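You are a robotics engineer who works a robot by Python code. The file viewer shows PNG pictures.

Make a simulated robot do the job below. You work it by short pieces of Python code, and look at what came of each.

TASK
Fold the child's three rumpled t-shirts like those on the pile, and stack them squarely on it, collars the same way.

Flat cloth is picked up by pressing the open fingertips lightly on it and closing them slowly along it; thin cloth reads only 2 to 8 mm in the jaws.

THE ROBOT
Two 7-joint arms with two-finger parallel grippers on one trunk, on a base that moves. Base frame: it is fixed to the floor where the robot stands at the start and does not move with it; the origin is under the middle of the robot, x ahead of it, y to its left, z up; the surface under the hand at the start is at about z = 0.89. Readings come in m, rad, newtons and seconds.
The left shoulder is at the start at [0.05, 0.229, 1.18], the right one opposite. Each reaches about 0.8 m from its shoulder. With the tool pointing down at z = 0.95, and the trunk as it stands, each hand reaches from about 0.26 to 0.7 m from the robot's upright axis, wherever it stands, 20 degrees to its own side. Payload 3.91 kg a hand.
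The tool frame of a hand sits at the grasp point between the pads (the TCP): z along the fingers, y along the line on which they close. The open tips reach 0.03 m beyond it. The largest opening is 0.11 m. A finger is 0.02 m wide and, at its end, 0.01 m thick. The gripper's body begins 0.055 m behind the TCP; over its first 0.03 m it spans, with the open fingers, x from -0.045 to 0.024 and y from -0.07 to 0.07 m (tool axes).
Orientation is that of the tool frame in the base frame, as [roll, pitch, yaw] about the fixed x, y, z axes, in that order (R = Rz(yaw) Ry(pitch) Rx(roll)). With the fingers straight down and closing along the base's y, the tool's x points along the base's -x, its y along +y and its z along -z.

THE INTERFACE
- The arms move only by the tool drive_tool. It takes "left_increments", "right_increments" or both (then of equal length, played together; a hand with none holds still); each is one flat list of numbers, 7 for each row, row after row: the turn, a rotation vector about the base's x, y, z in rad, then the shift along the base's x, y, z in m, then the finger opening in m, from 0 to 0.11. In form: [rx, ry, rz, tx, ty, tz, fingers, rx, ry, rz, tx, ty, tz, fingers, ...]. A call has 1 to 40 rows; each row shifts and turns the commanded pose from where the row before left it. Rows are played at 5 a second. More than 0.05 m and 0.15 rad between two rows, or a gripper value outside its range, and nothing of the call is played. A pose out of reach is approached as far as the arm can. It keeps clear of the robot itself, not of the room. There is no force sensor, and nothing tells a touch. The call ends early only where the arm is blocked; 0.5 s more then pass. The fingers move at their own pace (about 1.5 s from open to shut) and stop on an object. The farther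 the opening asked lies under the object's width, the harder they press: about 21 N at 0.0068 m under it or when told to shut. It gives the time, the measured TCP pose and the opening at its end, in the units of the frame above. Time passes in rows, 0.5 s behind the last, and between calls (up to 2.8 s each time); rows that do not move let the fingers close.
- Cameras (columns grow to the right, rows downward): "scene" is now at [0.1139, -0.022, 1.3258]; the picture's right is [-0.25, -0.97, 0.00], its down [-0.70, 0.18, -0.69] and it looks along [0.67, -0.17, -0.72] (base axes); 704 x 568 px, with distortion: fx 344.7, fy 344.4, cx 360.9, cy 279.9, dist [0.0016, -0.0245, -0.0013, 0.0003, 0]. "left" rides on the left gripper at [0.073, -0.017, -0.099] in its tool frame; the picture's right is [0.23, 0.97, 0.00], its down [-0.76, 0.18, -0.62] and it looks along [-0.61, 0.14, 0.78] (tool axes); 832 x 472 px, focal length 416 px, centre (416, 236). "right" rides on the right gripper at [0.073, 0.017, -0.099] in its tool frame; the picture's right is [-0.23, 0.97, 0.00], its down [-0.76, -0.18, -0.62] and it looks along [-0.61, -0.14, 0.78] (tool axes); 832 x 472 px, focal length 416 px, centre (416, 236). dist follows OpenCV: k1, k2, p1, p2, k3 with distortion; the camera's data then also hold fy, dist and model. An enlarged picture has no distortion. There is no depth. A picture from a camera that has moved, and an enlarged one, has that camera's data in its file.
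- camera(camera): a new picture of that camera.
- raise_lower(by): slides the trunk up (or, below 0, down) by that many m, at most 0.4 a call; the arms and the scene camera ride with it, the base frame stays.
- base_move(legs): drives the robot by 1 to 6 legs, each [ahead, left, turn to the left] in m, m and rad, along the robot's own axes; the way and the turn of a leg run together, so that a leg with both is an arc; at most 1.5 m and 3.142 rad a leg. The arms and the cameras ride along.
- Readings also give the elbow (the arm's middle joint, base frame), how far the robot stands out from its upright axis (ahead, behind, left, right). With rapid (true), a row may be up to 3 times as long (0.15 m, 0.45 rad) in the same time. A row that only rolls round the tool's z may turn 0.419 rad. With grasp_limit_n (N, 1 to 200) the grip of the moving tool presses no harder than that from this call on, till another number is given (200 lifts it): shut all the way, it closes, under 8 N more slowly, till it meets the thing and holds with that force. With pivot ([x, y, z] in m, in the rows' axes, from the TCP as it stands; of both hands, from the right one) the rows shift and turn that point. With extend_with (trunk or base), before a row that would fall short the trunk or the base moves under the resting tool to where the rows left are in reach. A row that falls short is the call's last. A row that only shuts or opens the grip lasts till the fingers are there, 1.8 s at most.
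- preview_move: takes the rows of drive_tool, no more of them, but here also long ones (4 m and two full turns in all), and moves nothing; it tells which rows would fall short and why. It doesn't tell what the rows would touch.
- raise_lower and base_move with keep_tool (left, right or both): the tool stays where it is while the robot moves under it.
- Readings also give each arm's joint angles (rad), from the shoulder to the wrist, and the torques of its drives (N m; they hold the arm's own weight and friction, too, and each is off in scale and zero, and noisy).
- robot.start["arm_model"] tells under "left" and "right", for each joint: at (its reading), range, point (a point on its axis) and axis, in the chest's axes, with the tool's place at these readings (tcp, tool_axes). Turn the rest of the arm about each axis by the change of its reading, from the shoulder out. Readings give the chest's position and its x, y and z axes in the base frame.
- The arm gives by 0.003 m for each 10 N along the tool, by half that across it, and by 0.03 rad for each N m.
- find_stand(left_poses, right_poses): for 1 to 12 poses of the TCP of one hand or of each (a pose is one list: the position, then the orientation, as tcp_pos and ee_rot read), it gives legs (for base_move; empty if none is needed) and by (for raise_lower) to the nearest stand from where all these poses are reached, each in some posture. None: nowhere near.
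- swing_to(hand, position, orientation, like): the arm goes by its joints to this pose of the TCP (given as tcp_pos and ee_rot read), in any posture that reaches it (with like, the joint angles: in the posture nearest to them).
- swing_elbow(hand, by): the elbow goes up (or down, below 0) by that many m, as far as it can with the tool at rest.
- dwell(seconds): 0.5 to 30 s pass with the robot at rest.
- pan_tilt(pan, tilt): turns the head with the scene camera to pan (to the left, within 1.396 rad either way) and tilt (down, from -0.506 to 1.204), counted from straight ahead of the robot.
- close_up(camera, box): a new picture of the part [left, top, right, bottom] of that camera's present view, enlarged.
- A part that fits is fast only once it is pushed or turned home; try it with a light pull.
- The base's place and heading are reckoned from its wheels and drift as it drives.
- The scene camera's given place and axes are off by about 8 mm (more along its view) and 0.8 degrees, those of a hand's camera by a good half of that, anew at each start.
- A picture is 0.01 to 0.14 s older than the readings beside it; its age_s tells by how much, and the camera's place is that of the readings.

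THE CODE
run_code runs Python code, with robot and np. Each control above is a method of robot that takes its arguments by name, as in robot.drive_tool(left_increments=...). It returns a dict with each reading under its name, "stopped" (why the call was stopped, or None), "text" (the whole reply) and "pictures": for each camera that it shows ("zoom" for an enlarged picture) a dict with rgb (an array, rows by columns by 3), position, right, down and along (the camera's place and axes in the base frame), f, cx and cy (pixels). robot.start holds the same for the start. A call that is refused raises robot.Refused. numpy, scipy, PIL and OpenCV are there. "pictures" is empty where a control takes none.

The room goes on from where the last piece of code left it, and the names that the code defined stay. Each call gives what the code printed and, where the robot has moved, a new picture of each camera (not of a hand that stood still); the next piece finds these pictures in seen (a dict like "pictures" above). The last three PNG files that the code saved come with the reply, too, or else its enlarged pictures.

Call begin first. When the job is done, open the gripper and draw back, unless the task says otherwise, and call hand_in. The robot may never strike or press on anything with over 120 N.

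Request:
begin()

```text
The code runs in /workdir/runs/start0.
t: 0.0
left_tcp_pos: [0.4525, 0.0943, 1.2364]
left_ee_rot: [3.141, 0.003, -3.139]
left_opening: 0.1099
left_joint angles: [2.236, 0.407, -1.742, 1.412, -0.986, 1.766, -2.129]
left_joint torques: [14.72, -0.15, 7.1, -2.2, -0.05, 0.11, -0.1]
left_elbow: [0.2836, 0.3315, 1.3585]
right_tcp_pos: [0.378, -0.1741, 1.1749]
right_ee_rot: [-3.14, 0.0, 3.14]
right_opening: 0.1099
right_joint angles: [1.751, 0.752, -1.161, 1.93, -1.232, 2.011, -1.859]
right_joint torques: [11.59, -0.86, 6.04, -1.1, 0.0, -0.01, 0.12]
right_elbow: [0.2839, -0.4272, 1.2289]
trunk travel left (down, up): [-0.4, 0.103]
robot x, y, heading: [0.0005, -0.0048, -0.002]
stands out: [0.499, 0.295, 0.4, 0.496]
chest position: [0.0003, 0.0005, 1.1797]
chest axes: [[1.0, 0.0, 0.0], [0.0, 1.0, 0.0], [0.0, 0.0, 1.0]]
head pan, tilt: [-0.255, 0.808]
at 0 s; pictures: scene, right, left
```

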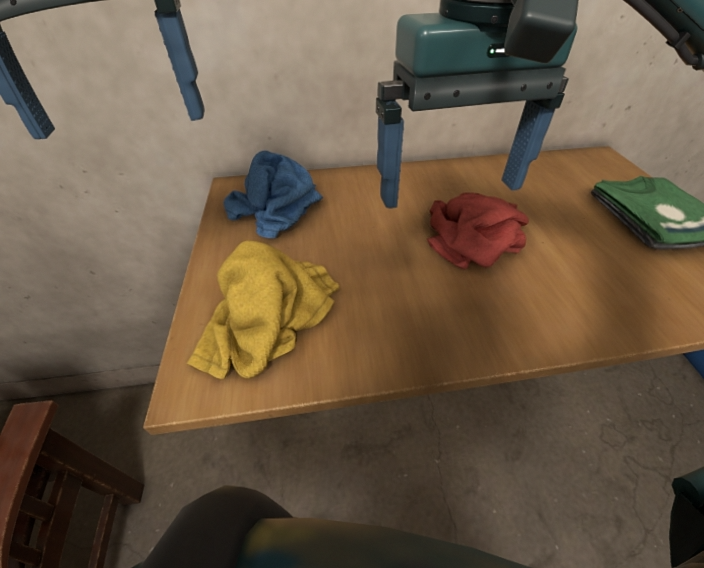

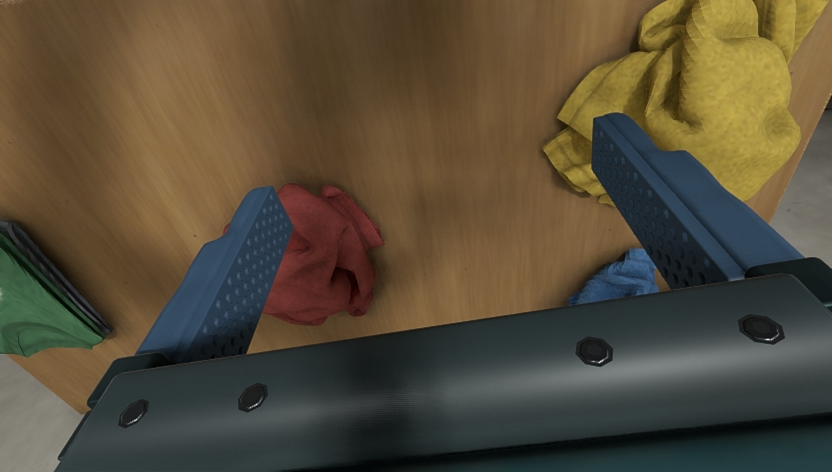

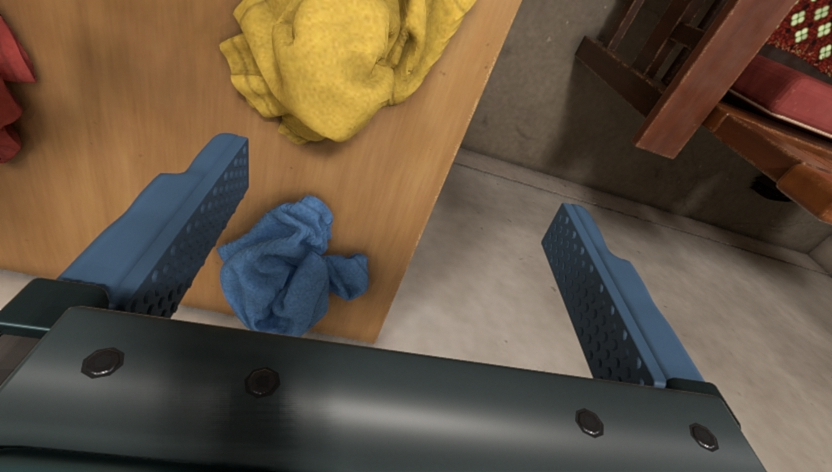

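```python
import numpy as np, cv2, json
from PIL import Image
from scipy.spatial.transform import Rotation as Rot
print(robot.start.keys())
print(robot.start['arm_model'])
for k,v in robot.start['pictures'].items():
    print(k,{a:(b if a!='rgb' else b.shape) for a,b in v.items()})
def save(p,name):
    Image.fromarray(p['rgb'] if isinstance(p,dict) else p).save(name)
r=robot.pan_tilt(pan=-0.8,tilt=0.75)
print(r['text'])
p=robot.camera(camera='scene')['pictures']['scene']; save(p,'a.png')
print({a:b for a,b in p.items() if a!='rgb'})
```

```text
dict_keys(['stopped', 'text', 't', 'left_tcp_pos', 'left_ee_rot', 'left_opening', 'left_joint angles', 'left_joint torques', 'left_elbow', 'right_tcp_pos', 'right_ee_rot', 'right_opening', 'right_joint angles', 'right_joint torques', 'right_elbow', 'trunk travel left (down, up)', 'robot x, y, heading', 'stands out', 'chest position', 'chest axes', 'head pan, tilt', 'pictures', 'arm_model'])
{'left': {'at': [2.23489, 0.40666, -1.74236, 1.4111, -0.98576, 1.76558, -2.13017], 'range': [[-1.15192, 2.96706], [-0.40143, 2.56563], [-2.56563, 2.56563], [0.03491, 2.51327], [-2.86234, 2.86234], [-2.00713, 2.00713], [-3.00197, 3.00197]], 'point': [[0.05, 0.1646, 0.0], [0.05, 0.229, 0.0], [0.1173, 0.2658, 0.0527], [0.2824, 0.3335, 0.1776], [0.3455, 0.2644, 0.2071], [0.4519, 0.095, 0.2468], [0.452, 0.095, 0.1918]], 'axis': [[0.0, -1.0, 0.0], [-0.6164, 0.0, 0.7874], [-0.7232, -0.3955, -0.5661], [0.5542, 0.1568, -0.8175], [-0.5218, 0.8306, -0.1944], [0.8467, 0.532, 0.0004], [-0.0009, 0.0006, 1.0]], 'slides': [False, False, False, False, False, False, False], 'tcp': [0.4521, 0.0949, 0.0568], 'tool_axes': [[-1.0, -0.0017, -0.0009], [-0.0017, 1.0, -0.0006], [0.0009, -0.0006, -1.0]]}, 'right': {'at': [1.75126, 0.75259, -1.16099, 1.93121, -1.23255,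 2.00992, -1.85878], 'range': [[-1.15192, 2.96706], [-0.40143, 2.56563], [-2.56563, 2.56563], [0.03491, 2.51327], [-2.86234, 2.86234], [-2.00713, 2.00713], [-3.00197, 3.00197]], 'point': [[0.05, -0.1646, 0.0], [0.05, -0.229, 0.0], [0.1168, -0.2926, 0.0122], [0.2835, -0.4275, 0.0507], [0.3255, -0.3523, 0.0976], [0.3779, -0.1753, 0.1845], [0.3779, -0.1753, 0.1295]], 'axis': [[0.0, -1.0, 0.0], [0.1795, 0.0, -0.9838], [0.7181, -0.6835, 0.131], [-0.4325, -0.2908, 0.8534], [0.2569, 0.8675, 0.4259], [-0.9588, 0.2841, -0.0002], [0.0004, 0.0006, -1.0]], 'slides': [False, False, False, False, False, False, False], 'tcp': [0.378, -0.1752, -0.0055], 'tool_axes': [[-1.0, 0.0, -0.0004], [0.0, 1.0, 0.0006], [0.0004, 0.0006, -1.0]]}}
scene {'position': array([ 0.1139, -0.022 ,  1.3258]), 'right': array([-0.2512, -0.9679,  0.    ]), 'down': array([-0.7003,  0.1818, -0.6903]), 'along': array([ 0.6681, -0.1734, -0.7235]), 'f': 344.7, 'cx': 360.9, 'cy': 279.9, 'fy': 344.4, 'dist': array([ 0.0016, -0.0245, -0.0013,  0.0003,  0.    ]), 'model': 'radial', 'age_s': 0.025, 'rgb': (568, 704, 3)}
right {'position': array([ 0.3051, -0.1572,  1.2731]), 'right': array([0.2273, 0.9738, 0.0011]), 'down': array([ 0.7615, -0.1785,  0.6231]), 'along': array([ 0.6069, -0.1408, -0.7822]), 'f': 416.3, 'cx': 416.0, 'cy': 236.0, 'age_s': 0.049, 'rgb': (472, 832, 3)}
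left {'position': array([0.3786, 0.0757, 1.3364]), 'right': array([-2.282e-01,  9.736e-01, -5.000e-04]), 'down': array([0.761 , 0.1786, 0.6237]), 'along': array([ 0.6074,  0.1419, -0.7816]), 'f': 416.3, 'cx': 416.0, 'cy': 236.0, 'age_s': 0.039, 'rgb': (472, 832, 3)}
t: 1.4
left_tcp_pos: [0.4525, 0.0943, 1.2364]
left_ee_rot: [3.141, 0.001, -3.139]
left_opening: 0.1099
left_joint angles: [2.236, 0.407, -1.742, 1.412, -0.986, 1.766, -2.129]
left_joint torques: [14.59, -0.24, 7.34, -1.77, -0.03, 0.06, -0.1]
left_elbow: [0.2826, 0.3347, 1.3553]
right_tcp_pos: [0.378, -0.1741, 1.1749]
right_ee_rot: [-3.14, 0.0, 3.14]
right_opening: 0.1099
right_joint angles: [1.751, 0.752, -1.161, 1.93, -1.232, 2.011, -1.859]
right_joint torques: [11.75, -1.28, 5.93, -1.08, -0.04, -0.04, 0.15]
right_elbow: [0.2839, -0.4272, 1.2289]
trunk travel left (down, up): [-0.4, 0.103]
robot x, y, heading: [0.0005, -0.0048, -0.002]
stands out: [0.499, 0.295, 0.4, 0.496]
chest position: [0.0003, 0.0005, 1.1797]
chest axes: [[1.0, 0.0, 0.0], [0.0, 1.0, 0.0], [0.0, 0.0, 1.0]]
head pan, tilt: [-0.798, 0.75]
{'position': array([ 0.0925, -0.0649,  1.331 ]), 'right': array([-0.7162, -0.6979,  0.    ]), 'down': array([-0.4759,  0.4884, -0.7314]), 'along': array([ 0.5104, -0.5239, -0.682 ]), 'f': 344.7, 'cx': 360.9, 'cy': 279.9, 'fy': 344.4, 'dist': array([ 0.0016, -0.0245, -0.0013,  0.0003,  0.    ]), 'model': 'radial', 'age_s': 0.047}
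at 1 s; pictures: scene, a.png
```

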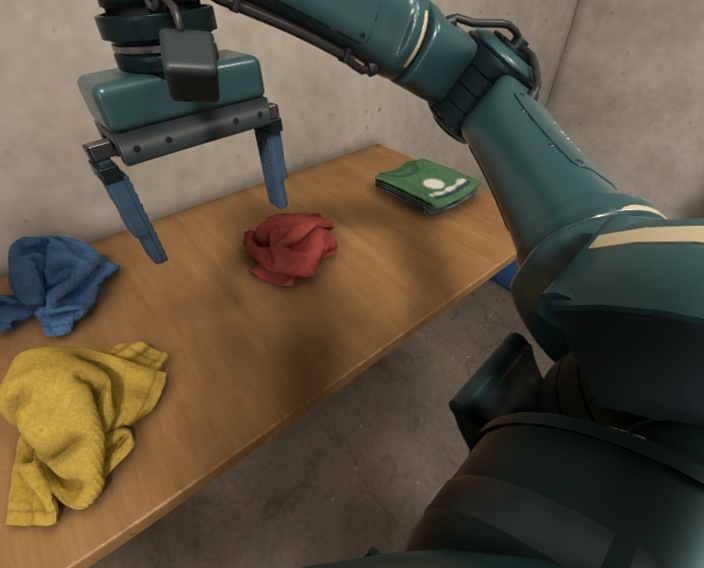

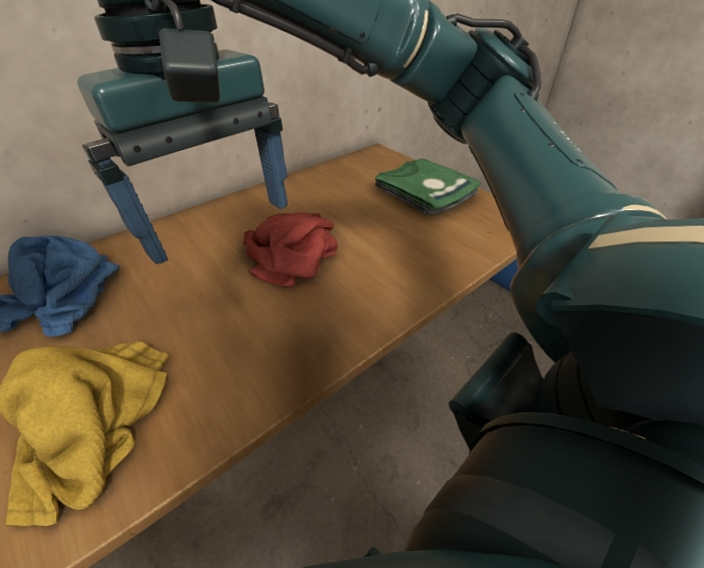

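```python
def ray(p,u,v):
    fx=p['f']; fy=p.get('fy',fx)
    if 'dist' in p and p['dist'] is not None:
        K=np.array([[fx,0,p['cx']],[0,fy,p['cy']],[0,0,1.]])
        x,y=cv2.undistortPoints(np.array([[[u,v]]],float),K,np.array(p['dist'],float))[0,0]
    else:
        x=(u-p['cx'])/fx; y=(v-p['cy'])/fy
    return x*np.array(p['right'])+y*np.array(p['down'])+np.array(p['along'])
ZT=0.89
def hit(p,u,v,z=None):
    z=ZT if z is None else z
    d=ray(p,u,v); o=np.array(p['position']); return o+d*(z-o[2])/d[2]
def proj(p,P):
    P=np.atleast_2d(np.array(P,float))-np.array(p['position'])
    c=np.stack([P@p['right'],P@p['down'],P@p['along']],1)
    x=c[:,0]/c[:,2]; y=c[:,1]/c[:,2]
    if 'dist' in p and p['dist'] is not None:
        k1,k2,p1,p2,k3=p['dist']; r2=x*x+y*y
        rad=1+k1*r2+k2*r2*r2+k3*r2**3
        x,y=x*rad+2*p1*x*y+p2*(r2+2*x*x), y*rad+p1*(r2+2*y*y)+2*p2*x*y
        x=np.where(r2>3,1e4,x)
    x=np.where(c[:,2]<=0.01,1e4,x)
    return np.stack([x*p['f']+p['cx'], y*p.get('fy',p['f'])+p['cy']],1)
np.set_printoptions(precision=4,suppress=True)
s0=robot.start['pictures']['scene']
for n,uv in dict(nl=(144,428),fl=(213,178),fr=(609,147),nr=(703,343),blue=(272,200),yel=(265,310),red=(478,235),pile=(660,215)).items(): print(n,hit(s0,*uv))
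for n,uv in dict(fr=(378,144),ne=(515,258),ne2=(80,560),p1=(376,183),p2=(430,214),p3=(480,190),p4=(420,165)).items(): print(n,hit(p,*uv))
z=robot.close_up(camera='scene',box=[360,135,500,235])['pictures']['zoom']; save(z,'a.png'); print({a:b for a,b in z.items() if a!='rgb'},z['rgb'].shape)
```

```text
nl [0.3366 0.1996 0.89  ]
fl [0.9389 0.1362 0.89  ]
fr [ 0.8391 -0.9279  0.89  ]
nr [ 0.2564 -0.596   0.89  ]
blue [0.8062 0.0043 0.89  ]
yel [0.4901 0.0402 0.89  ]
red [ 0.5774 -0.3836  0.89  ]
pile [ 0.5408 -0.8013  0.89  ]
fr [ 0.8345 -0.906   0.89  ]
ne [ 0.2453 -0.6663  0.89  ]
ne2 [0.3336 0.1028 0.89  ]
p1 [ 0.6597 -0.7051  0.89  ]
p2 [ 0.4649 -0.6806  0.89  ]
p3 [ 0.44   -0.8658  0.89  ]
p4 [ 0.6422 -0.8761  0.89  ]
{'position': array([ 0.0925, -0.0649,  1.331 ]), 'right': array([-0.7162, -0.6979,  0.    ]), 'down': array([-0.4759,  0.4884, -0.7314]), 'along': array([ 0.5104, -0.5239, -0.682 ]), 'f': 1731.9, 'cx': 4.5, 'cy': 761.7, 'age_s': 0.047} (570, 704, 3)
at 1 s; pictures: a.png
```

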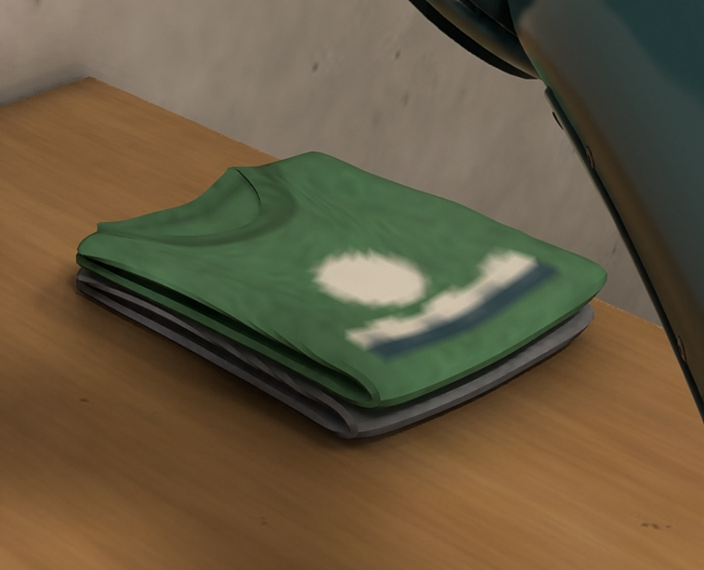

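```python
ims=[]
for pan,tilt in [(-1.35,1.1),(-0.5,1.2),(0.7,1.0)]:
    robot.pan_tilt(pan=pan,tilt=tilt)
    ims.append(robot.camera(camera='scene')['pictures']['scene'])
save(ims[0],'a.png'); save(ims[1],'b.png')
```

```text
at 6 s; pictures: scene, a.png, b.png
```

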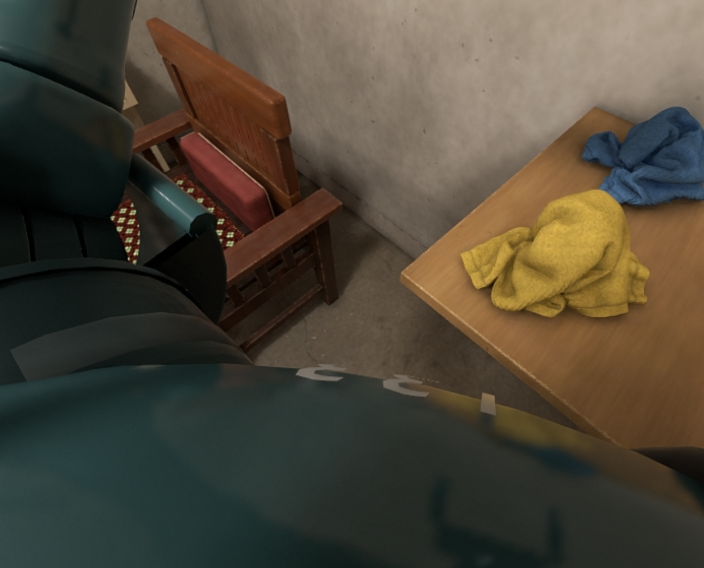

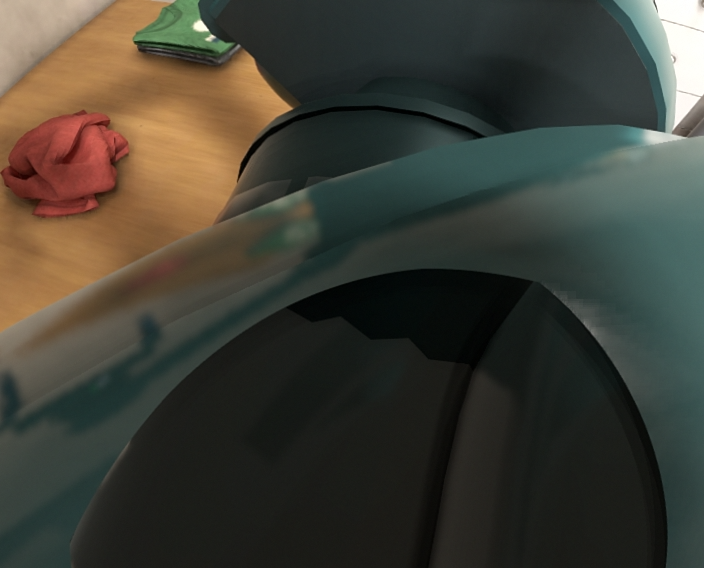

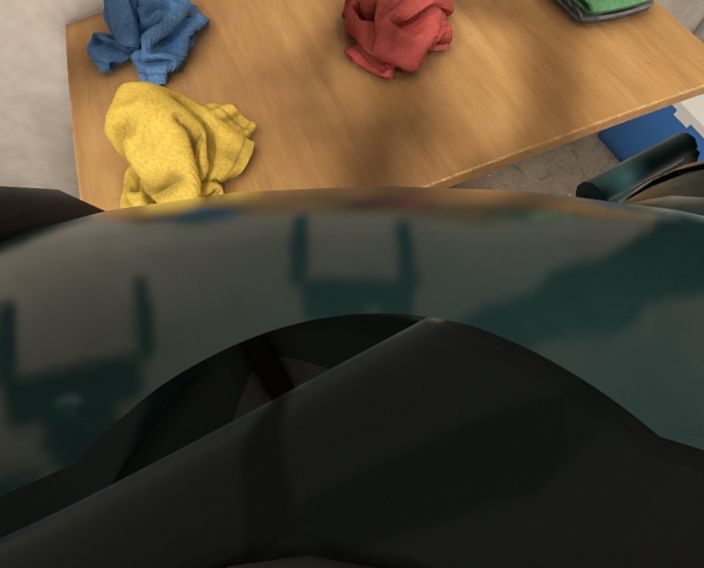

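```python
R0=np.diag([-1.,1,-1])
def Rz(a): return Rot.from_euler('z',a,degrees=True).as_matrix()
def Ry(a): return Rot.from_euler('y',a,degrees=True).as_matrix()
def Rx(a): return Rot.from_euler('x',a,degrees=True).as_matrix()
ST={}; CMD={}
def upd(r,sync=False):
    if 'left_tcp_pos' in r:
        ST.update({k:v for k,v in r.items() if k!='pictures'})
    if sync: resync()
    return r
def meas(h):
    return np.array(ST[h+'_tcp_pos'],float), Rot.from_euler('xyz',ST[h+'_ee_rot']).as_matrix(), ST[h+'_opening']
def resync(hs=('left','right')):
    for h in hs:
        p,R,o=meas(h); CMD[h]=[p,R,CMD[h][2] if h in CMD else 0.11]
upd(r,True)
def status():
    for h in ('left','right'):
        p,R,o=meas(h)
        print(h,'p',p,'err',(p-CMD[h][0]).round(4),'rerr %.3f'%np.linalg.norm(Rot.from_matrix(R@CMD[h][1].T).as_rotvec()),'open',o,'q',np.round(ST[h+'_joint angles'],2),'elb',np.round(ST[h+'_elbow'],2))
    print('t',ST['t'],'base',ST['robot x, y, heading'],'chest',ST['chest position'])
def mkrows(start,wps,ns):
    rows=[]; p,R,o=start
    for (p1,R1,o1),n in zip(wps,ns):
        rv=Rot.from_matrix(R1@R.T).as_rotvec()/n; dp=(p1-p)/n
        for i in range(n): rows.append([*rv,*dp,float(np.clip(o+(o1-o)*(i+1)/n,0,0.11))])
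        p,R,o=p1,R1,o1
    return rows
def fill(h,wps):
    out=[]; cur=CMD[h]
    for w in wps:
        w=list(w)+[None]*(3-len(w)) if w is not None else [None]*3
        cur=[np.array(w[0],float) if w[0] is not None else cur[0], w[1] if w[1] is not None else cur[1], w[2] if w[2] is not None else cur[2]]
        out.append(cur)
    return out
def plan(L=None,R=None,step=0.04,rstep=0.13,ns=None,ostep=1):
    W={h:fill(h,w) for h,w in (('left',L),('right',R)) if w is not None}
    m=len(next(iter(W.values())))
    N=[]
    for i in range(m):
        n=1
        st=step[i] if isinstance(step,(list,tuple)) else step
        for h in W:
            a=CMD[h] if i==0 else W[h][i-1]; b=W[h][i]
            n=max(n,int(np.ceil(np.linalg.norm(b[0]-a[0])/st-1e-6)),int(np.ceil(np.linalg.norm(Rot.from_matrix(b[1]@a[1].T).as_rotvec())/rstep-1e-6)),int(np.ceil(abs(b[2]-a[2])/ostep-1e-6)))
        if ns is not None and ns[i]: n=ns[i]
        N.append(n)
    return W,{h:mkrows(CMD[h],W[h],N) for h in W}
class Stop(Exception): pass
def go(L=None,R=None,step=0.04,rstep=0.13,ns=None,ostep=1,check=True,**kw):
    W,rows=plan(L,R,step,rstep,ns,ostep)
    n=len(next(iter(rows.values())))
    for i in range(0,n,40):
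        a={h+'_increments':[float(x) for row in rows[h][i:i+40] for x in row] for h in rows}
        r=upd(robot.drive_tool(**a,**kw))
        if r['stopped']:
            for h in rows: CMD[h][2]=rows[h][min(n,i+40)-1][6]
            resync(tuple(rows)); print('STOPPED',r['stopped'])
            if check: status(); raise Stop(r['stopped'])
            return r
    for h in W: CMD[h]=list(W[h][-1])
    return r
def prev(L=None,R=None,**k):
    W,rows=plan(L,R,step=0.15,rstep=0.45)
    a={h+'_increments':[float(x) for row in rows[h][:40] for x in row] for h in rows}
    r=robot.preview_move(**a); return r['text']
def cam(c): return robot.camera(camera=c)['pictures'][c]
def zoom(c,box): return robot.close_up(camera=c,box=[int(b) for b in box])['pictures']['zoom']
print(prev(R=[([0.3,-0.4,1.15],Rz(-90)@R0)]))
print(prev(R=[([0.3,-0.4,1.2],Rz(-90)@Ry(-10)@R0)]))
```

```text
every row is in reach
right hand would fall short: row 4 (row 4: joint 1, 6 at its end (1 is at the shoulder); short by 0.018 m and 0.122 rad; another posture of the arm reaches the last pose; with extend_with the robot looks for a place from which the rows are in reach)
at 6 s; pictures: scene
```

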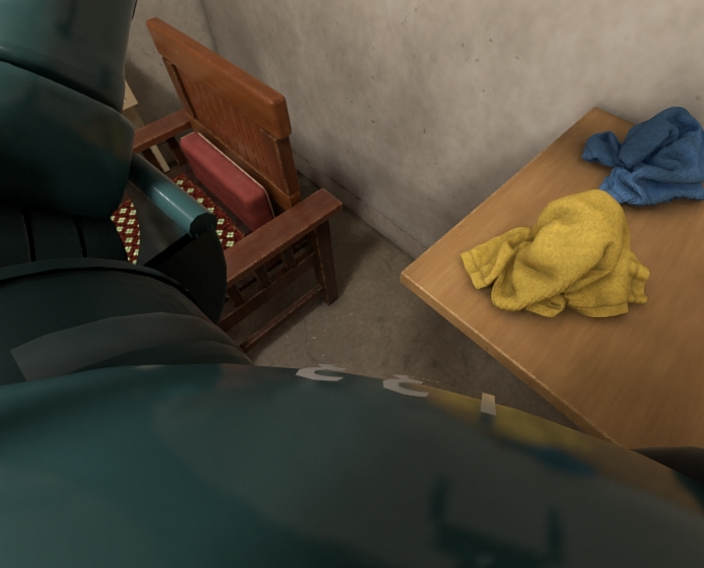

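```python
upd(robot.pan_tilt(pan=-0.3,tilt=0.8))
go(R=[([0.26,-0.45,1.12],Rz(-105)@Ry(15)@R0)]); status()
```

```text
left p [0.4525 0.0942 1.2364] err [ 0.     -0.0001  0.    ] rerr 0.002 open 0.1099 q [ 2.24  0.4  -1.74  1.4  -0.98  1.78 -2.13] elb [0.28 0.33 1.36]
right p [ 0.2609 -0.4508  1.1185] err [ 0.0009 -0.0008 -0.0015] rerr 0.005 open 0.1099 q [ 1.6   1.88 -1.15  2.02 -1.12  1.85 -1.04] elb [-0.02 -0.53  1.18]
t 11.2 base [0.0005, -0.0048, -0.002] chest [-0.0009, -0.0005, 1.1762]
at 11 s; pictures: scene, right
```

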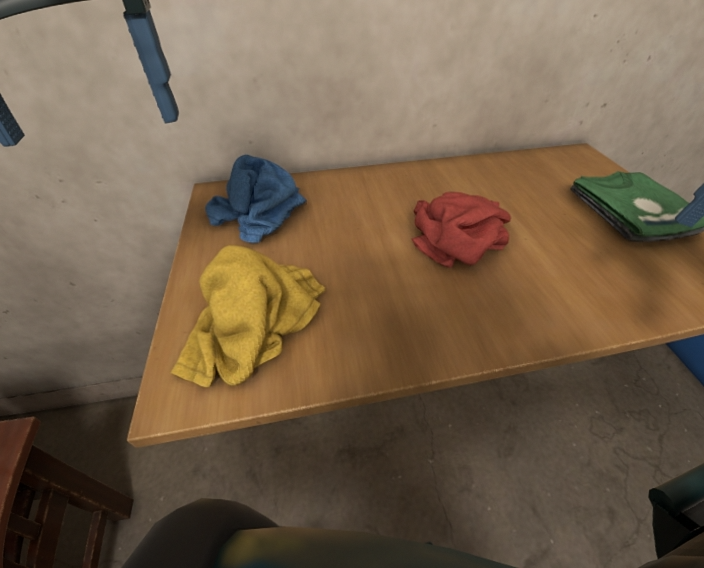

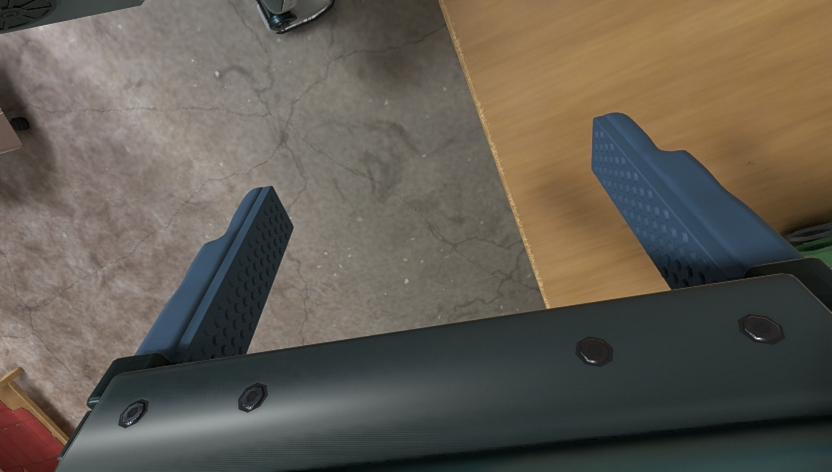

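```python
TH=-5.76
RW=Rz(TH)   # table frame axes in base frame
def toW(v): return RW.T@np.array(v,float)
def toB(v): return RW@np.array(v,float)
def meas(h):
    return toW(ST[h+'_tcp_pos']), RW.T@Rot.from_euler('xyz',ST[h+'_ee_rot']).as_matrix(), ST[h+'_opening']
def mkrows(start,wps,ns):
    rows=[]; p,R,o=start
    for (p1,R1,o1),n in zip(wps,ns):
        rv=toB(Rot.from_matrix(R1@R.T).as_rotvec()/n); dp=toB((p1-p)/n)
        for i in range(n): rows.append([*rv,*dp,float(np.clip(o+(o1-o)*(i+1)/n,0,0.11))])
        p,R,o=p1,R1,o1
    return rows
def picW(p):
    q=dict(p)
    for k in ('position','right','down','along'): q[k]=toW(p[k])
    return q
def cam(c): return picW(robot.camera(camera=c)['pictures'][c])
def zoom(c,box): return picW(robot.close_up(camera=c,box=[int(b) for b in box])['pictures']['zoom'])
def basepose():
    x,y,h=ST['robot x, y, heading']; w=toW([x,y,0]); return w[0],w[1],np.degrees(h)-TH
def base_to(X,Y,H=0,**kw):
    x,y,h=basepose(); d=Rz(-h)@np.array([X-x,Y-y,0]); legs=[]
    if abs(H-h)>0.4:
        legs.append([0,0,float(np.radians(H-h))]); d=Rz(-H)@np.array([X-x,Y-y,0])
    legs.append([float(d[0]),float(d[1]),0.])
    r=upd(robot.base_move(legs=legs,**kw),True); print('base',np.round(basepose(),4),r['stopped']); return r
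def head(pan,tilt): return upd(robot.pan_tilt(pan=pan,tilt=tilt))
resync()
go(L=[([0.36,0.25,1.15],Rz(20)@R0)],R=[([0.36,-0.28,1.15],Rz(-20)@R0)])
base_to(0.0,-0.36,0)
head(0,0.85)
status()
```

```text
base [-0.0017 -0.3535 -0.3706] None
left p [ 0.3846 -0.1452  1.151 ] err [-0.0002 -0.0004 -0.0002] rerr 0.002 open 0.1099 q [ 2.24  0.9  -1.85  1.97 -1.09  1.66 -1.86] elb [0.23 0.08 1.31]
right p [ 0.3287 -0.6727  1.1494] err [-0.0003  0.0007 -0.0002] rerr 0.000 open 0.1099 q [ 1.72  1.28 -1.15  2.13 -1.22  2.01 -1.76] elb [ 0.06 -0.89  1.2 ]
t 19.4 base [-0.0372, -0.3514, -0.107] chest [-0.0357, -0.3555, 1.1803]
at 19 s; pictures: scene, right, left
```

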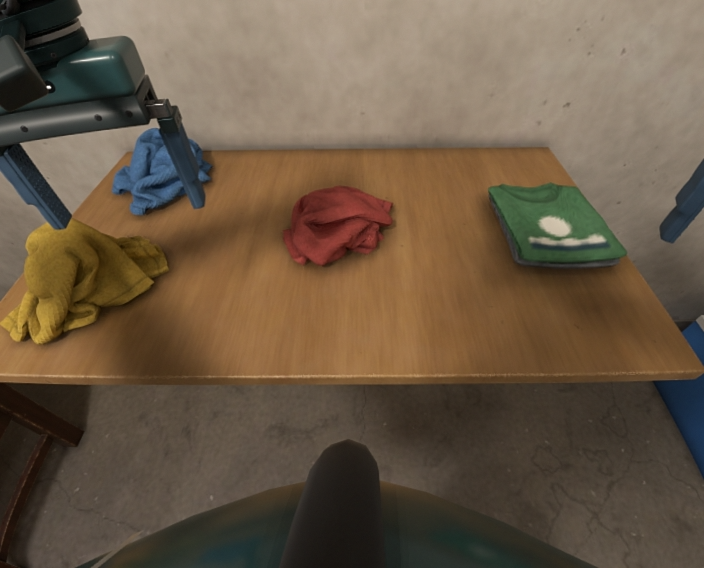

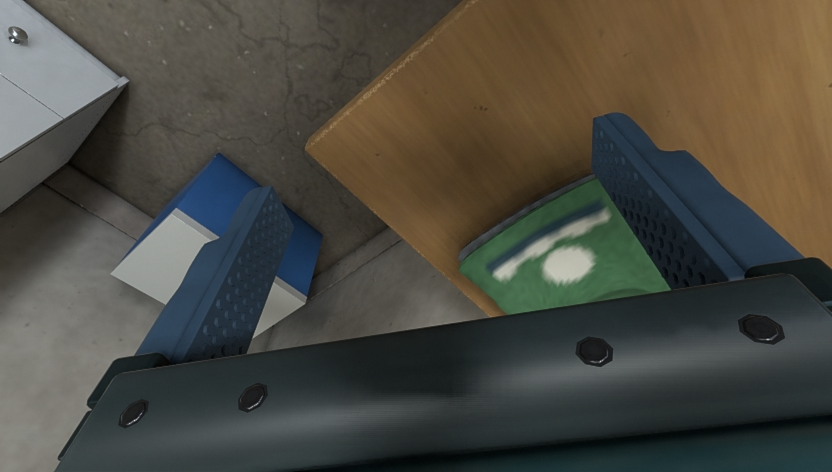

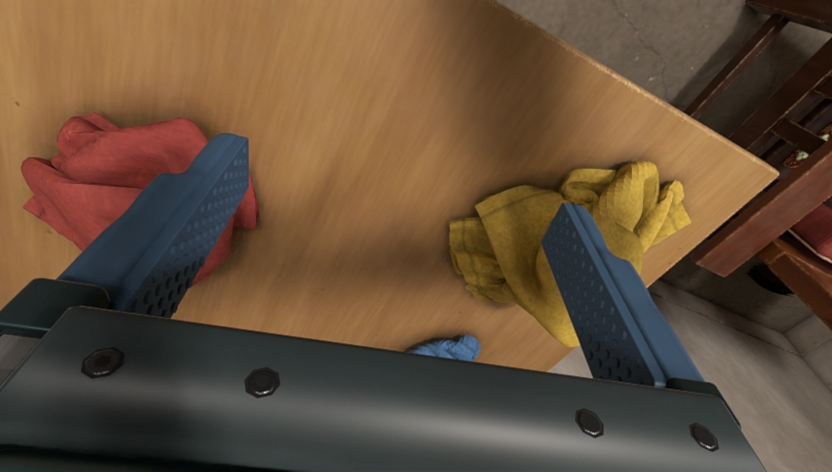

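```python
def tri(obs):
    A=np.zeros((3,3)); b=np.zeros(3); L=[]
    for p,u,v in obs:
        d=ray(p,u,v); d/=np.linalg.norm(d); M=np.eye(3)-np.outer(d,d); A+=M; b+=M@p['position']; L.append((M,p['position']))
    X=np.linalg.solve(A,b); return X,[round(float(np.linalg.norm(M@(X-o))),4) for M,o in L]
S={k:picW(v) for k,v in seen.items()}
print(tri([(S['scene'],702,372),(S['right'],306,147)]))
print(hit(S['left'],779,174),hit(S['right'],306,147),hit(S['scene'],702,372),hit(S['scene'],549,148),hit(S['scene'],10,376))
def ortho(p,xr=(0.28,0.95),yr=(-0.87,0.27),z=None,res=800,grid=0.05,marks=(),gain=1.0):
    z=ZT if z is None else z
    H=int((xr[1]-xr[0])*res); Wd=int((yr[1]-yr[0])*res)
    X=xr[1]-(np.arange(H)+.5)/res; Y=yr[1]-(np.arange(Wd)+.5)/res
    XX,YY=np.meshgrid(X,Y,indexing='ij')
    P=np.stack([XX.ravel(),YY.ravel(),np.full(XX.size,z)],1)
    out=np.zeros((H,Wd,3),np.uint8)
    for q in (p if isinstance(p,list) else [p]):
        uv=proj(q,P).reshape(H,Wd,2).astype(np.float32)
        im=cv2.remap(q['rgb'],uv[...,0],uv[...,1],cv2.INTER_CUBIC)
        h,w=q['rgb'].shape[:2]; m=(uv[...,0]>1)&(uv[...,0]<w-2)&(uv[...,1]>1)&(uv[...,1]<h-2)
        out[m]=im[m]
    out=np.clip(out.astype(float)*gain,0,255).astype(np.uint8)
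    if grid:
        for x in np.arange(np.ceil(xr[0]/grid)*grid,xr[1],grid):
            v=int((xr[1]-x)*res); cv2.putText(out,'%.2f'%x,(2,v+4),0,0.4,(255,255,255),1,cv2.LINE_AA)
            for y in np.arange(np.ceil(yr[0]/grid)*grid,yr[1],grid):
                u=int((yr[1]-y)*res); cv2.drawMarker(out,(u,v),(255,255,255),cv2.MARKER_CROSS,5,1)
        for y in np.arange(np.ceil(yr[0]/grid)*grid,yr[1],grid):
            u=int((yr[1]-y)*res); cv2.putText(out,'%.2f'%y,(u-18,H-5),0,0.38,(255,255,255),1,cv2.LINE_AA)
    for m in marks: cv2.circle(out,(int((yr[1]-m[1])*res),int((xr[1]-m[0])*res)),4,(255,0,255),1)
    return out
base_to(0.07,-0.355,0)
head(0,0.9)
s=cam('scene'); save(ortho(s),'a.png')
```

```text
(array([ 0.3323, -0.82  ,  0.8938]), [0.0128, 0.0128])
[0.3384 0.2335 0.89  ] [ 0.3446 -0.8163  0.89  ] [ 0.3228 -0.83    0.89  ] [ 0.9368 -0.8355  0.89  ] [0.3196 0.1263 0.89  ]
base [ 0.0725 -0.3597 -0.0269] None
at 22 s; pictures: scene, right, left, a.png
```

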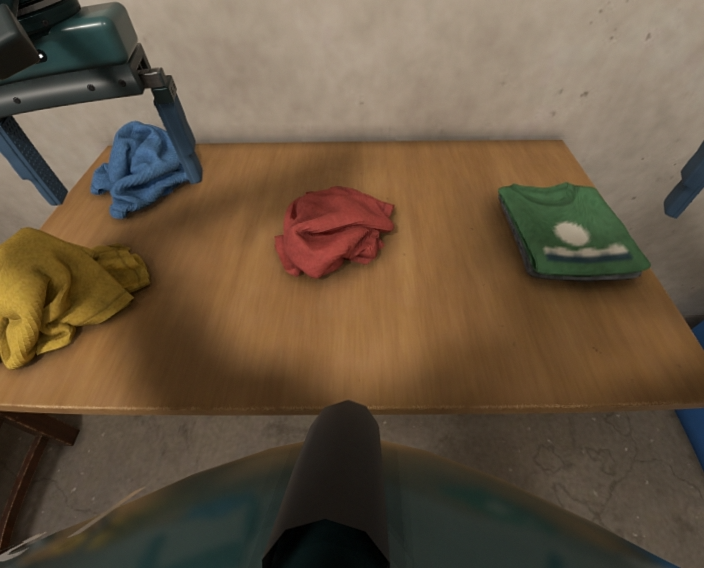

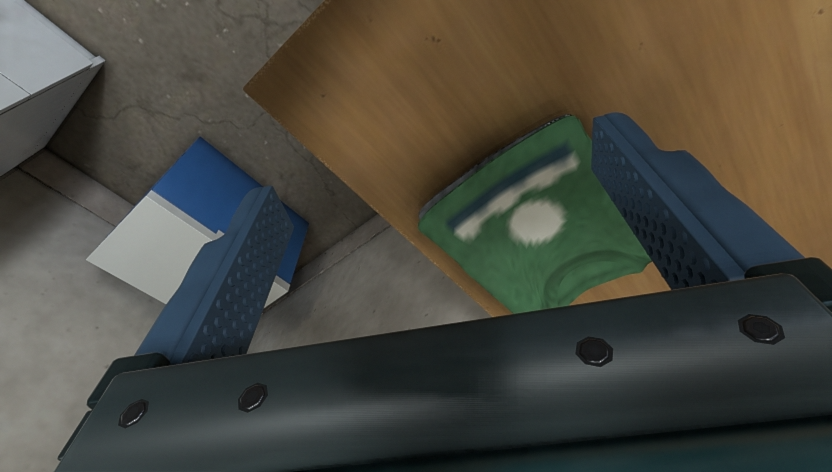

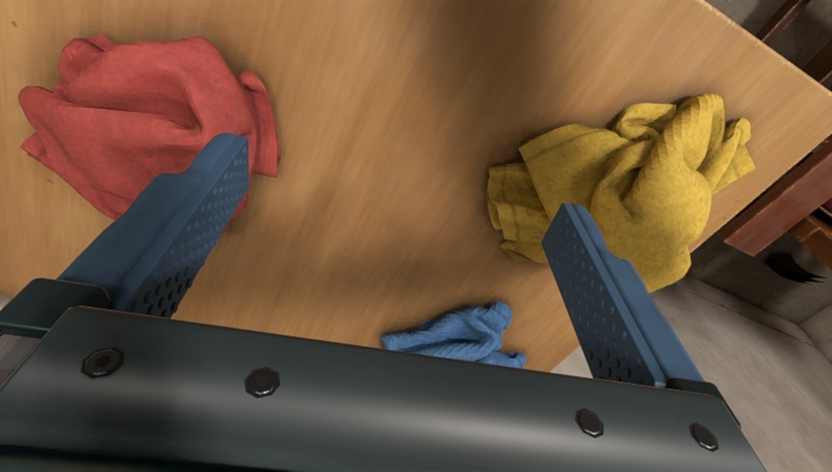

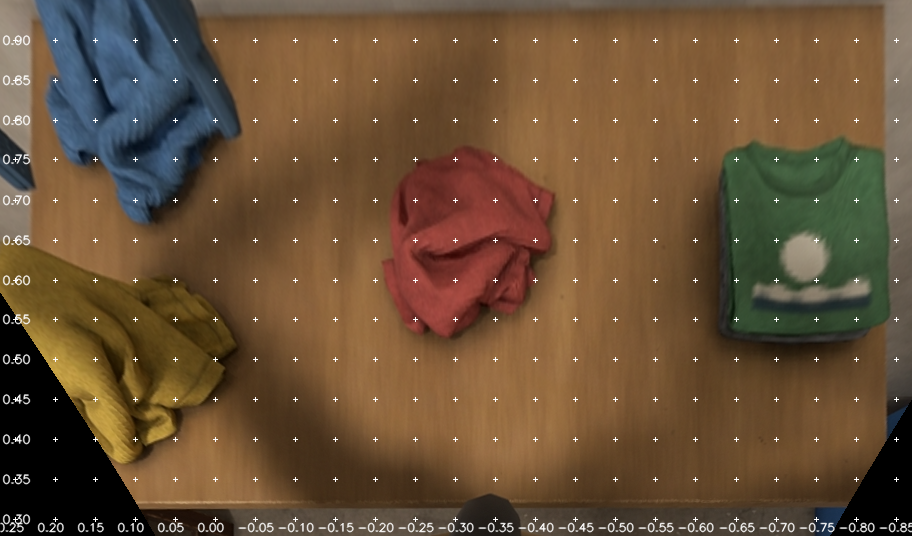

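```python
go(L=[([0.48,-0.17,1.0],R0),([0.48,-0.17,0.94],R0)],R=[([0.48,-0.52,1.0],R0),([0.48,-0.52,0.94],R0)])
status()
def fk_jac(h):
    m=robot.start['arm_model'][h]; q=np.array(ST[h+'_joint angles'])-np.array(m['at'])
    pts=[np.array(x,float) for x in m['point']]; ax=[np.array(x,float) for x in m['axis']]; tcp=np.array(m['tcp'],float)
    for i in range(7):
        Rm=Rot.from_rotvec(ax[i]/np.linalg.norm(ax[i])*q[i]).as_matrix()
        for j in range(i+1,7): pts[j]=pts[i]+Rm@(pts[j]-pts[i]); ax[j]=Rm@ax[j]
        tcp=pts[i]+Rm@(tcp-pts[i])
    return np.array([np.cross(ax[i],tcp-pts[i]) for i in range(7)])
done={'left':False,'right':False}
for z in np.arange(0.932,0.908,-0.002):
    go(L=None if done['left'] else [([0.48,-0.17,z],)],R=None if done['right'] else [([0.48,-0.52,z],)])
    o=[]
    for h in done:
        e=meas(h)[0][2]-CMD[h][0][2]; o.append((round(meas(h)[0][2],4),round(e,4),ST[h+'_joint torques'][:4]))
        if e>0.003: done[h]=True
    print(round(z,3),o)
    if all(done.values()): break
s_touch=cam('scene'); touchpose={h:meas(h) for h in done}
go(L=[([0.48,-0.17,0.94],)],R=[([0.48,-0.52,0.94],)])
save(s_touch,'a.png')
```

```text
left p [ 0.4817 -0.1725  0.9384] err [ 0.0017 -0.0025 -0.0016] rerr 0.003 open 0.1099 q [ 1.8   0.8  -2.03  1.99 -1.54  1.23 -1.99] elb [0.35 0.05 1.23]
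right p [ 0.481  -0.5212  0.9395] err [ 0.001  -0.0012 -0.0005] rerr 0.004 open 0.1099 q [ 1.33  0.78 -1.46  1.98 -1.75  1.59 -1.95] elb [ 0.27 -0.82  1.13]
t 23.8 base [0.0364, -0.3653, -0.101] chest [0.0359, -0.3646, 1.1824]
0.932 [(np.float64(0.931), np.float64(-0.001), [13.15, -1.34, 8.05, 0.31]), (np.float64(0.9326), np.float64(0.0006), [11.9, 0.01, 6.49, 1.59])]
0.93 [(np.float64(0.929), np.float64(-0.001), [13.31, -1.23, 7.96, 0.29]), (np.float64(0.9302), np.float64(0.0002), [11.78, -0.04, 6.39, 1.44])]
0.928 [(np.float64(0.9271), np.float64(-0.0009), [13.45, -0.91, 7.93, 0.61]), (np.float64(0.929), np.float64(0.001), [11.92, -0.48, 6.77, 1.85])]
0.926 [(np.float64(0.9266), np.float64(0.0006), [13.36, -1.28, 7.57, 0.32]), (np.float64(0.9268), np.float64(0.0008), [11.82, -0.02, 6.57, 1.54])]
0.924 [(np.float64(0.9244), np.float64(0.0004), [14.16, -1.05, 8.04, 1.03]), (np.float64(0.9246), np.float64(0.0006), [12.56, 1.1, 6.83, 1.86])]
0.922 [(np.float64(0.922), np.float64(0.0), [13.38, -1.34, 8.01, 0.45]), (np.float64(0.9234), np.float64(0.0014), [11.78, 0.0, 6.65, 1.65])]
0.92 [(np.float64(0.9198), np.float64(-0.0002), [13.79, -1.5, 7.3, 0.39]), (np.float64(0.9202), np.float64(0.0002), [11.97, -0.08, 6.62, 1.54])]
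0.918 [(np.float64(0.9196), np.float64(0.0016), [11.38, -1.52, 6.98, -0.27]), (np.float64(0.9196), np.float64(0.0016), [10.14, 0.61, 5.4, 2.33])]
0.916 [(np.float64(0.9196), np.float64(0.0036), [9.37, -1.48, 4.84, 0.56]), (np.float64(0.9196), np.float64(0.0036), [8.5, -0.13, 4.07, 1.08])]
at 29 s; pictures: scene, right, left, a.png
```

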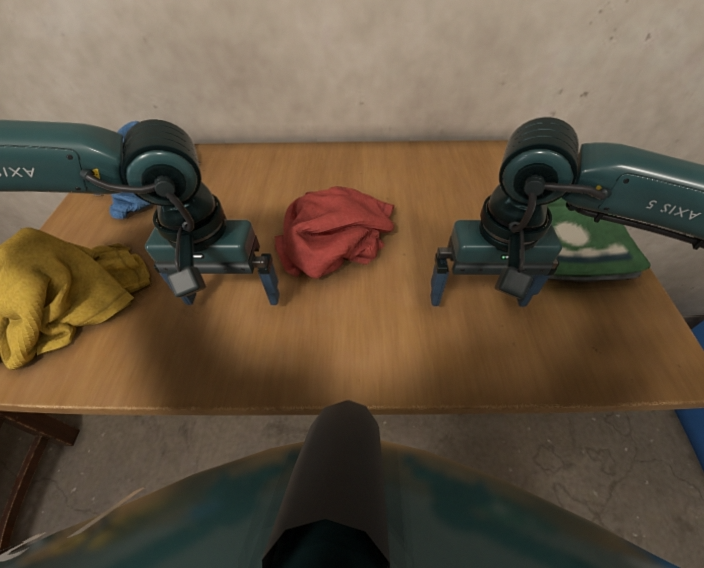

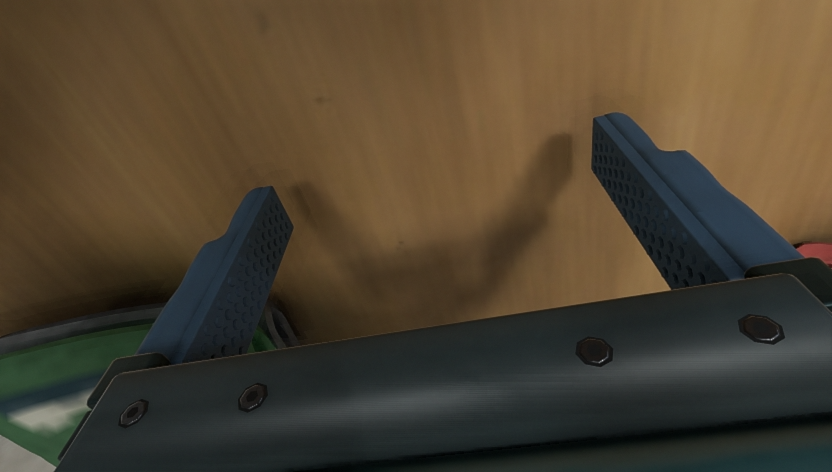

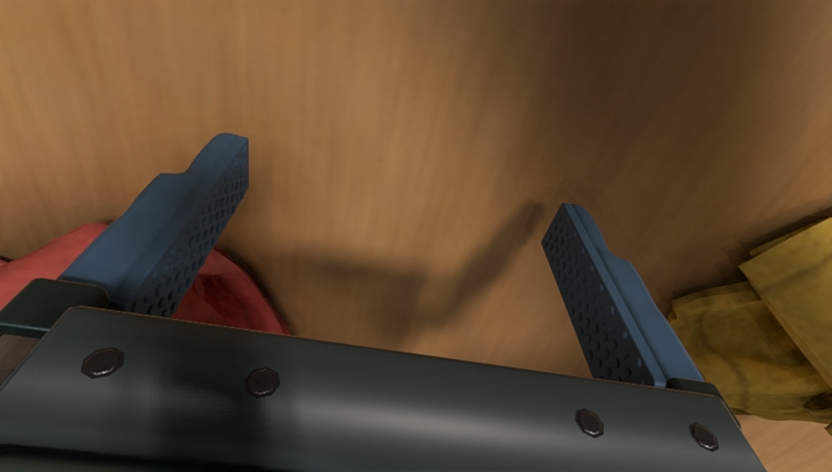

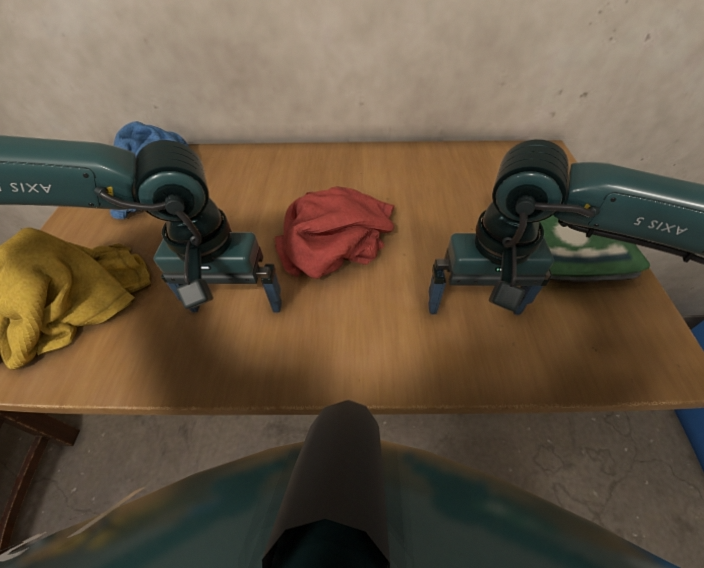

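```python
ZT=0.8896; ZC=0.9196
def tip(h,side,pose=None,x=0.01):
    p,R,o=pose or meas(h); return p+R@np.array([x,side*o/2,0.03])
cal=[]
def calshot():
    s=cam('scene')
    for h,side in (('left',-1),('right',1)):
        P=tip(h,side); u,v=proj(s,P)[0]
        z=zoom('scene',[u-58,v-47,u+58,v+47]); cal.append((z,P,s))
calshot()
go(L=[([0.48,-0.17,1.0],),([0.72,-0.12,1.0],),([0.72,-0.12,0.94],)],R=[([0.48,-0.52,1.0],),([0.72,-0.53,1.0],),([0.72,-0.53,0.94],)]); calshot()
go(L=[([0.72,-0.12,1.02],),([0.6,-0.15,1.12],)],R=[([0.72,-0.53,1.02],),([0.6,-0.56,1.12],)]); calshot()
go(L=[([0.38,-0.1,1.02],),([0.38,-0.1,0.94],)],R=[([0.38,-0.62,1.02],),([0.38,-0.62,0.94],)]); calshot()
tiles=[]
for z,P,s in cal:
    u,v=proj(z,P)[0]; u0,v0=int(u)-110,int(v)-110
    im=z['rgb'][v0:v0+220,u0:u0+220].copy(); im=np.clip(im*1.6,0,255).astype(np.uint8)
    cv2.drawMarker(im,(110,110),(255,255,0),cv2.MARKER_CROSS,9,1); tiles.append(im)
save(np.vstack([np.hstack(tiles[0::2]),np.hstack(tiles[1::2])]),'a.png'); print(cal[0][0]['f'])
```

```text
2083.8
at 36 s; pictures: scene, right, left, a.png
```

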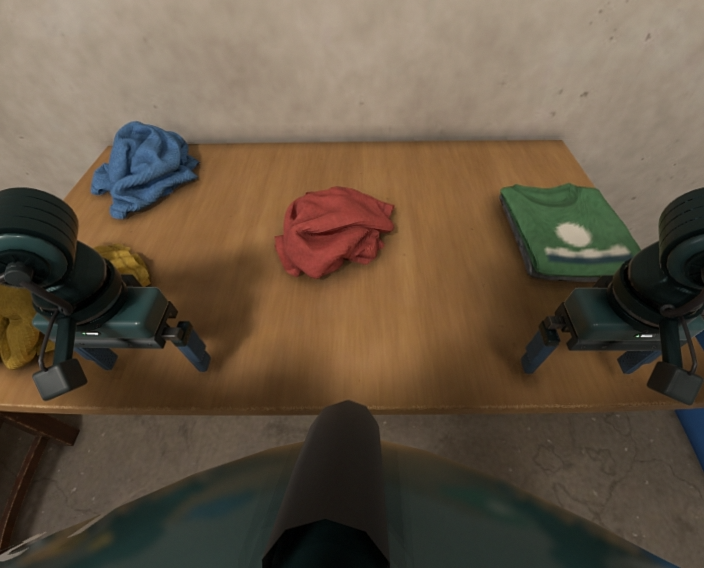

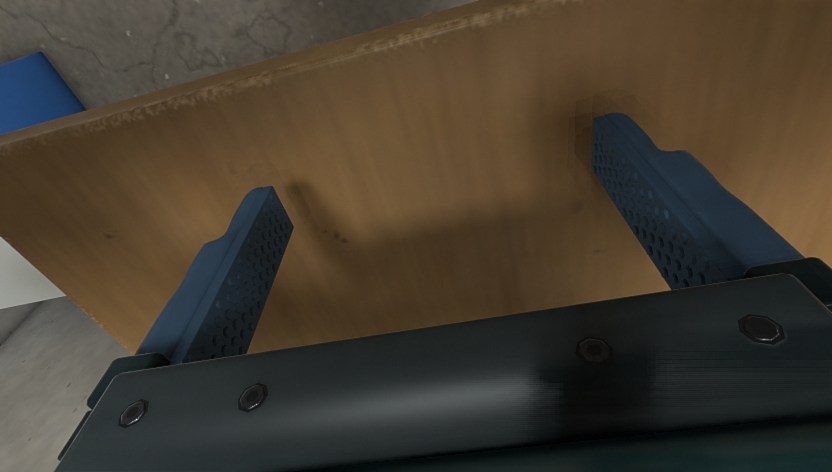

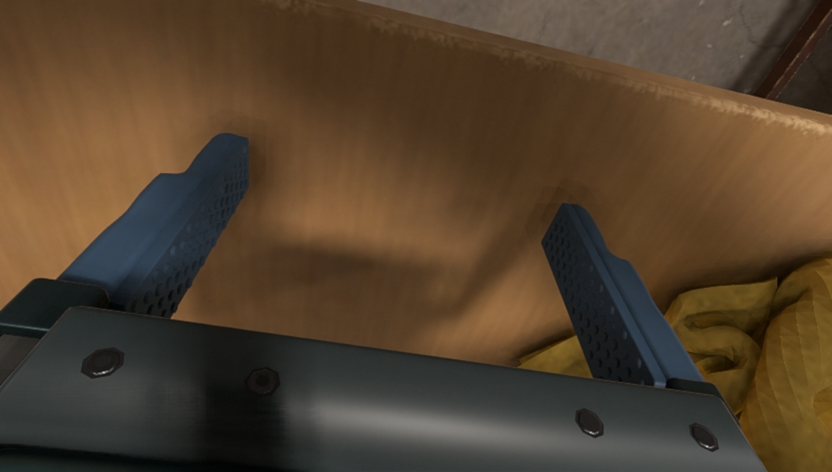

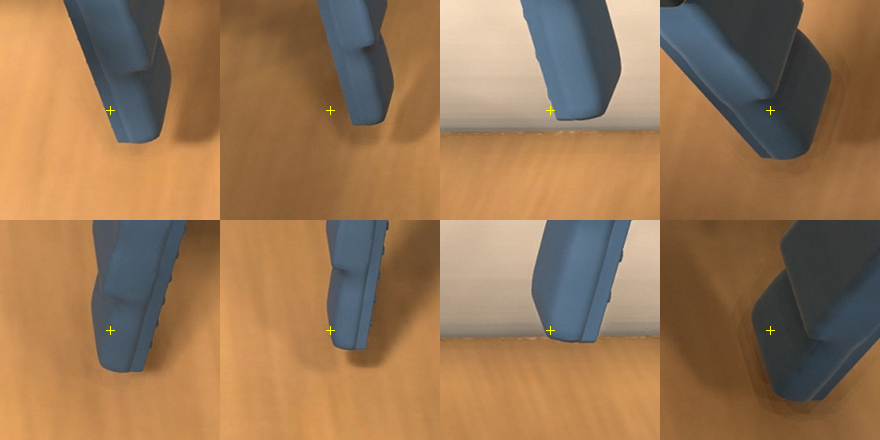

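```python
from scipy.optimize import least_squares
obs=[(118,142),(143,151),(132,125),(145,129),(118,121),(156,121),(102,157),(164,180)]
def corr(p,c):
    q=dict(p); M=np.stack([p['right'],p['down'],p['along']],1)
    M2=M@Rot.from_rotvec(c[3:6]).as_matrix()
    q['position']=p['position']+M@c[:3]; q['right'],q['down'],q['along']=M2.T
    return q
tg=[]
for (z,P,s),o in zip(cal,obs):
    u,v=proj(z,P)[0]; tg.append((int(u)-110+o[0],int(v)-110+o[1]))
def res(c):
    return np.concatenate([(proj(corr(z,c),P)[0]-t)/3 for (z,P,s),t in zip(cal,tg)]+[c[:3]/0.008,c[3:]/0.014])
f=least_squares(res,np.zeros(6)); print(f.x,(res(f.x)[:16]*3).round(1))
CC={'scene':f.x,'left':np.zeros(6),'right':np.zeros(6)}
def cam(c): return corr(picW(robot.camera(camera=c)['pictures'][c]),CC[c])
def zoom(c,box): return corr(picW(robot.close_up(camera=c,box=[int(b) for b in box])['pictures']['zoom']),CC[c])
def SEEN(c): return corr(picW(seen[c]),CC[c])
s=cam('scene')
print(hit(s,563,140),hit(s,108,145),hit(s,100,407),hit(s,650,404))
for h in ('left','right'):
    p=SEEN(h); print(h,[proj(p,tip(h,sd,x=x))[0].round(1) for sd in (-1,1) for x in (0.01,-0.01)])
```

```text
[ 0.0037 -0.0062  0.0133  0.0036 -0.0173 -0.0069] [-0.7  1.4  0.2  1.  -3.1  1.2  2.  -0.2 -1.4  2.6  3.4  1.9 -1.1 -3.6
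  0.3 -3.9]
[ 0.9509 -0.8167  0.8896] [0.9361 0.245  0.8896] [ 0.3314 -0.0349  0.8896] [ 0.3408 -0.7112  0.8896]
left [array([262.6, 119.9]), array([262.4, 172.6]), array([574.3, 185.9]), array([550.9, 228.6])]
right [array([258.7, 184.6]), array([282.1, 227.7]), array([572.9, 118.5]), array([572.7, 171.6])]
at 36 s; pictures: none, as the robot has not moved
```

```python
go(L=[([0.38,-0.1,1.02],),([0.55,-0.3,1.1],)],R=[([0.38,-0.62,1.02],),([0.6,-0.71,1.1],)])
pl=cam('left'); pr=cam('right')
go(L=[([0.45,-0.05,1.12],Rz(-25)@R0)],R=[([0.45,-0.66,1.1],Rz(-10)@R0)])
zr=zoom('scene',[255,165,415,295]); save(zr,'c.png')
save(pl,'a.png'); save(pr,'b.png')
```

```text
at 40 s; pictures: scene, right, left, c.png, a.png, b.png
```

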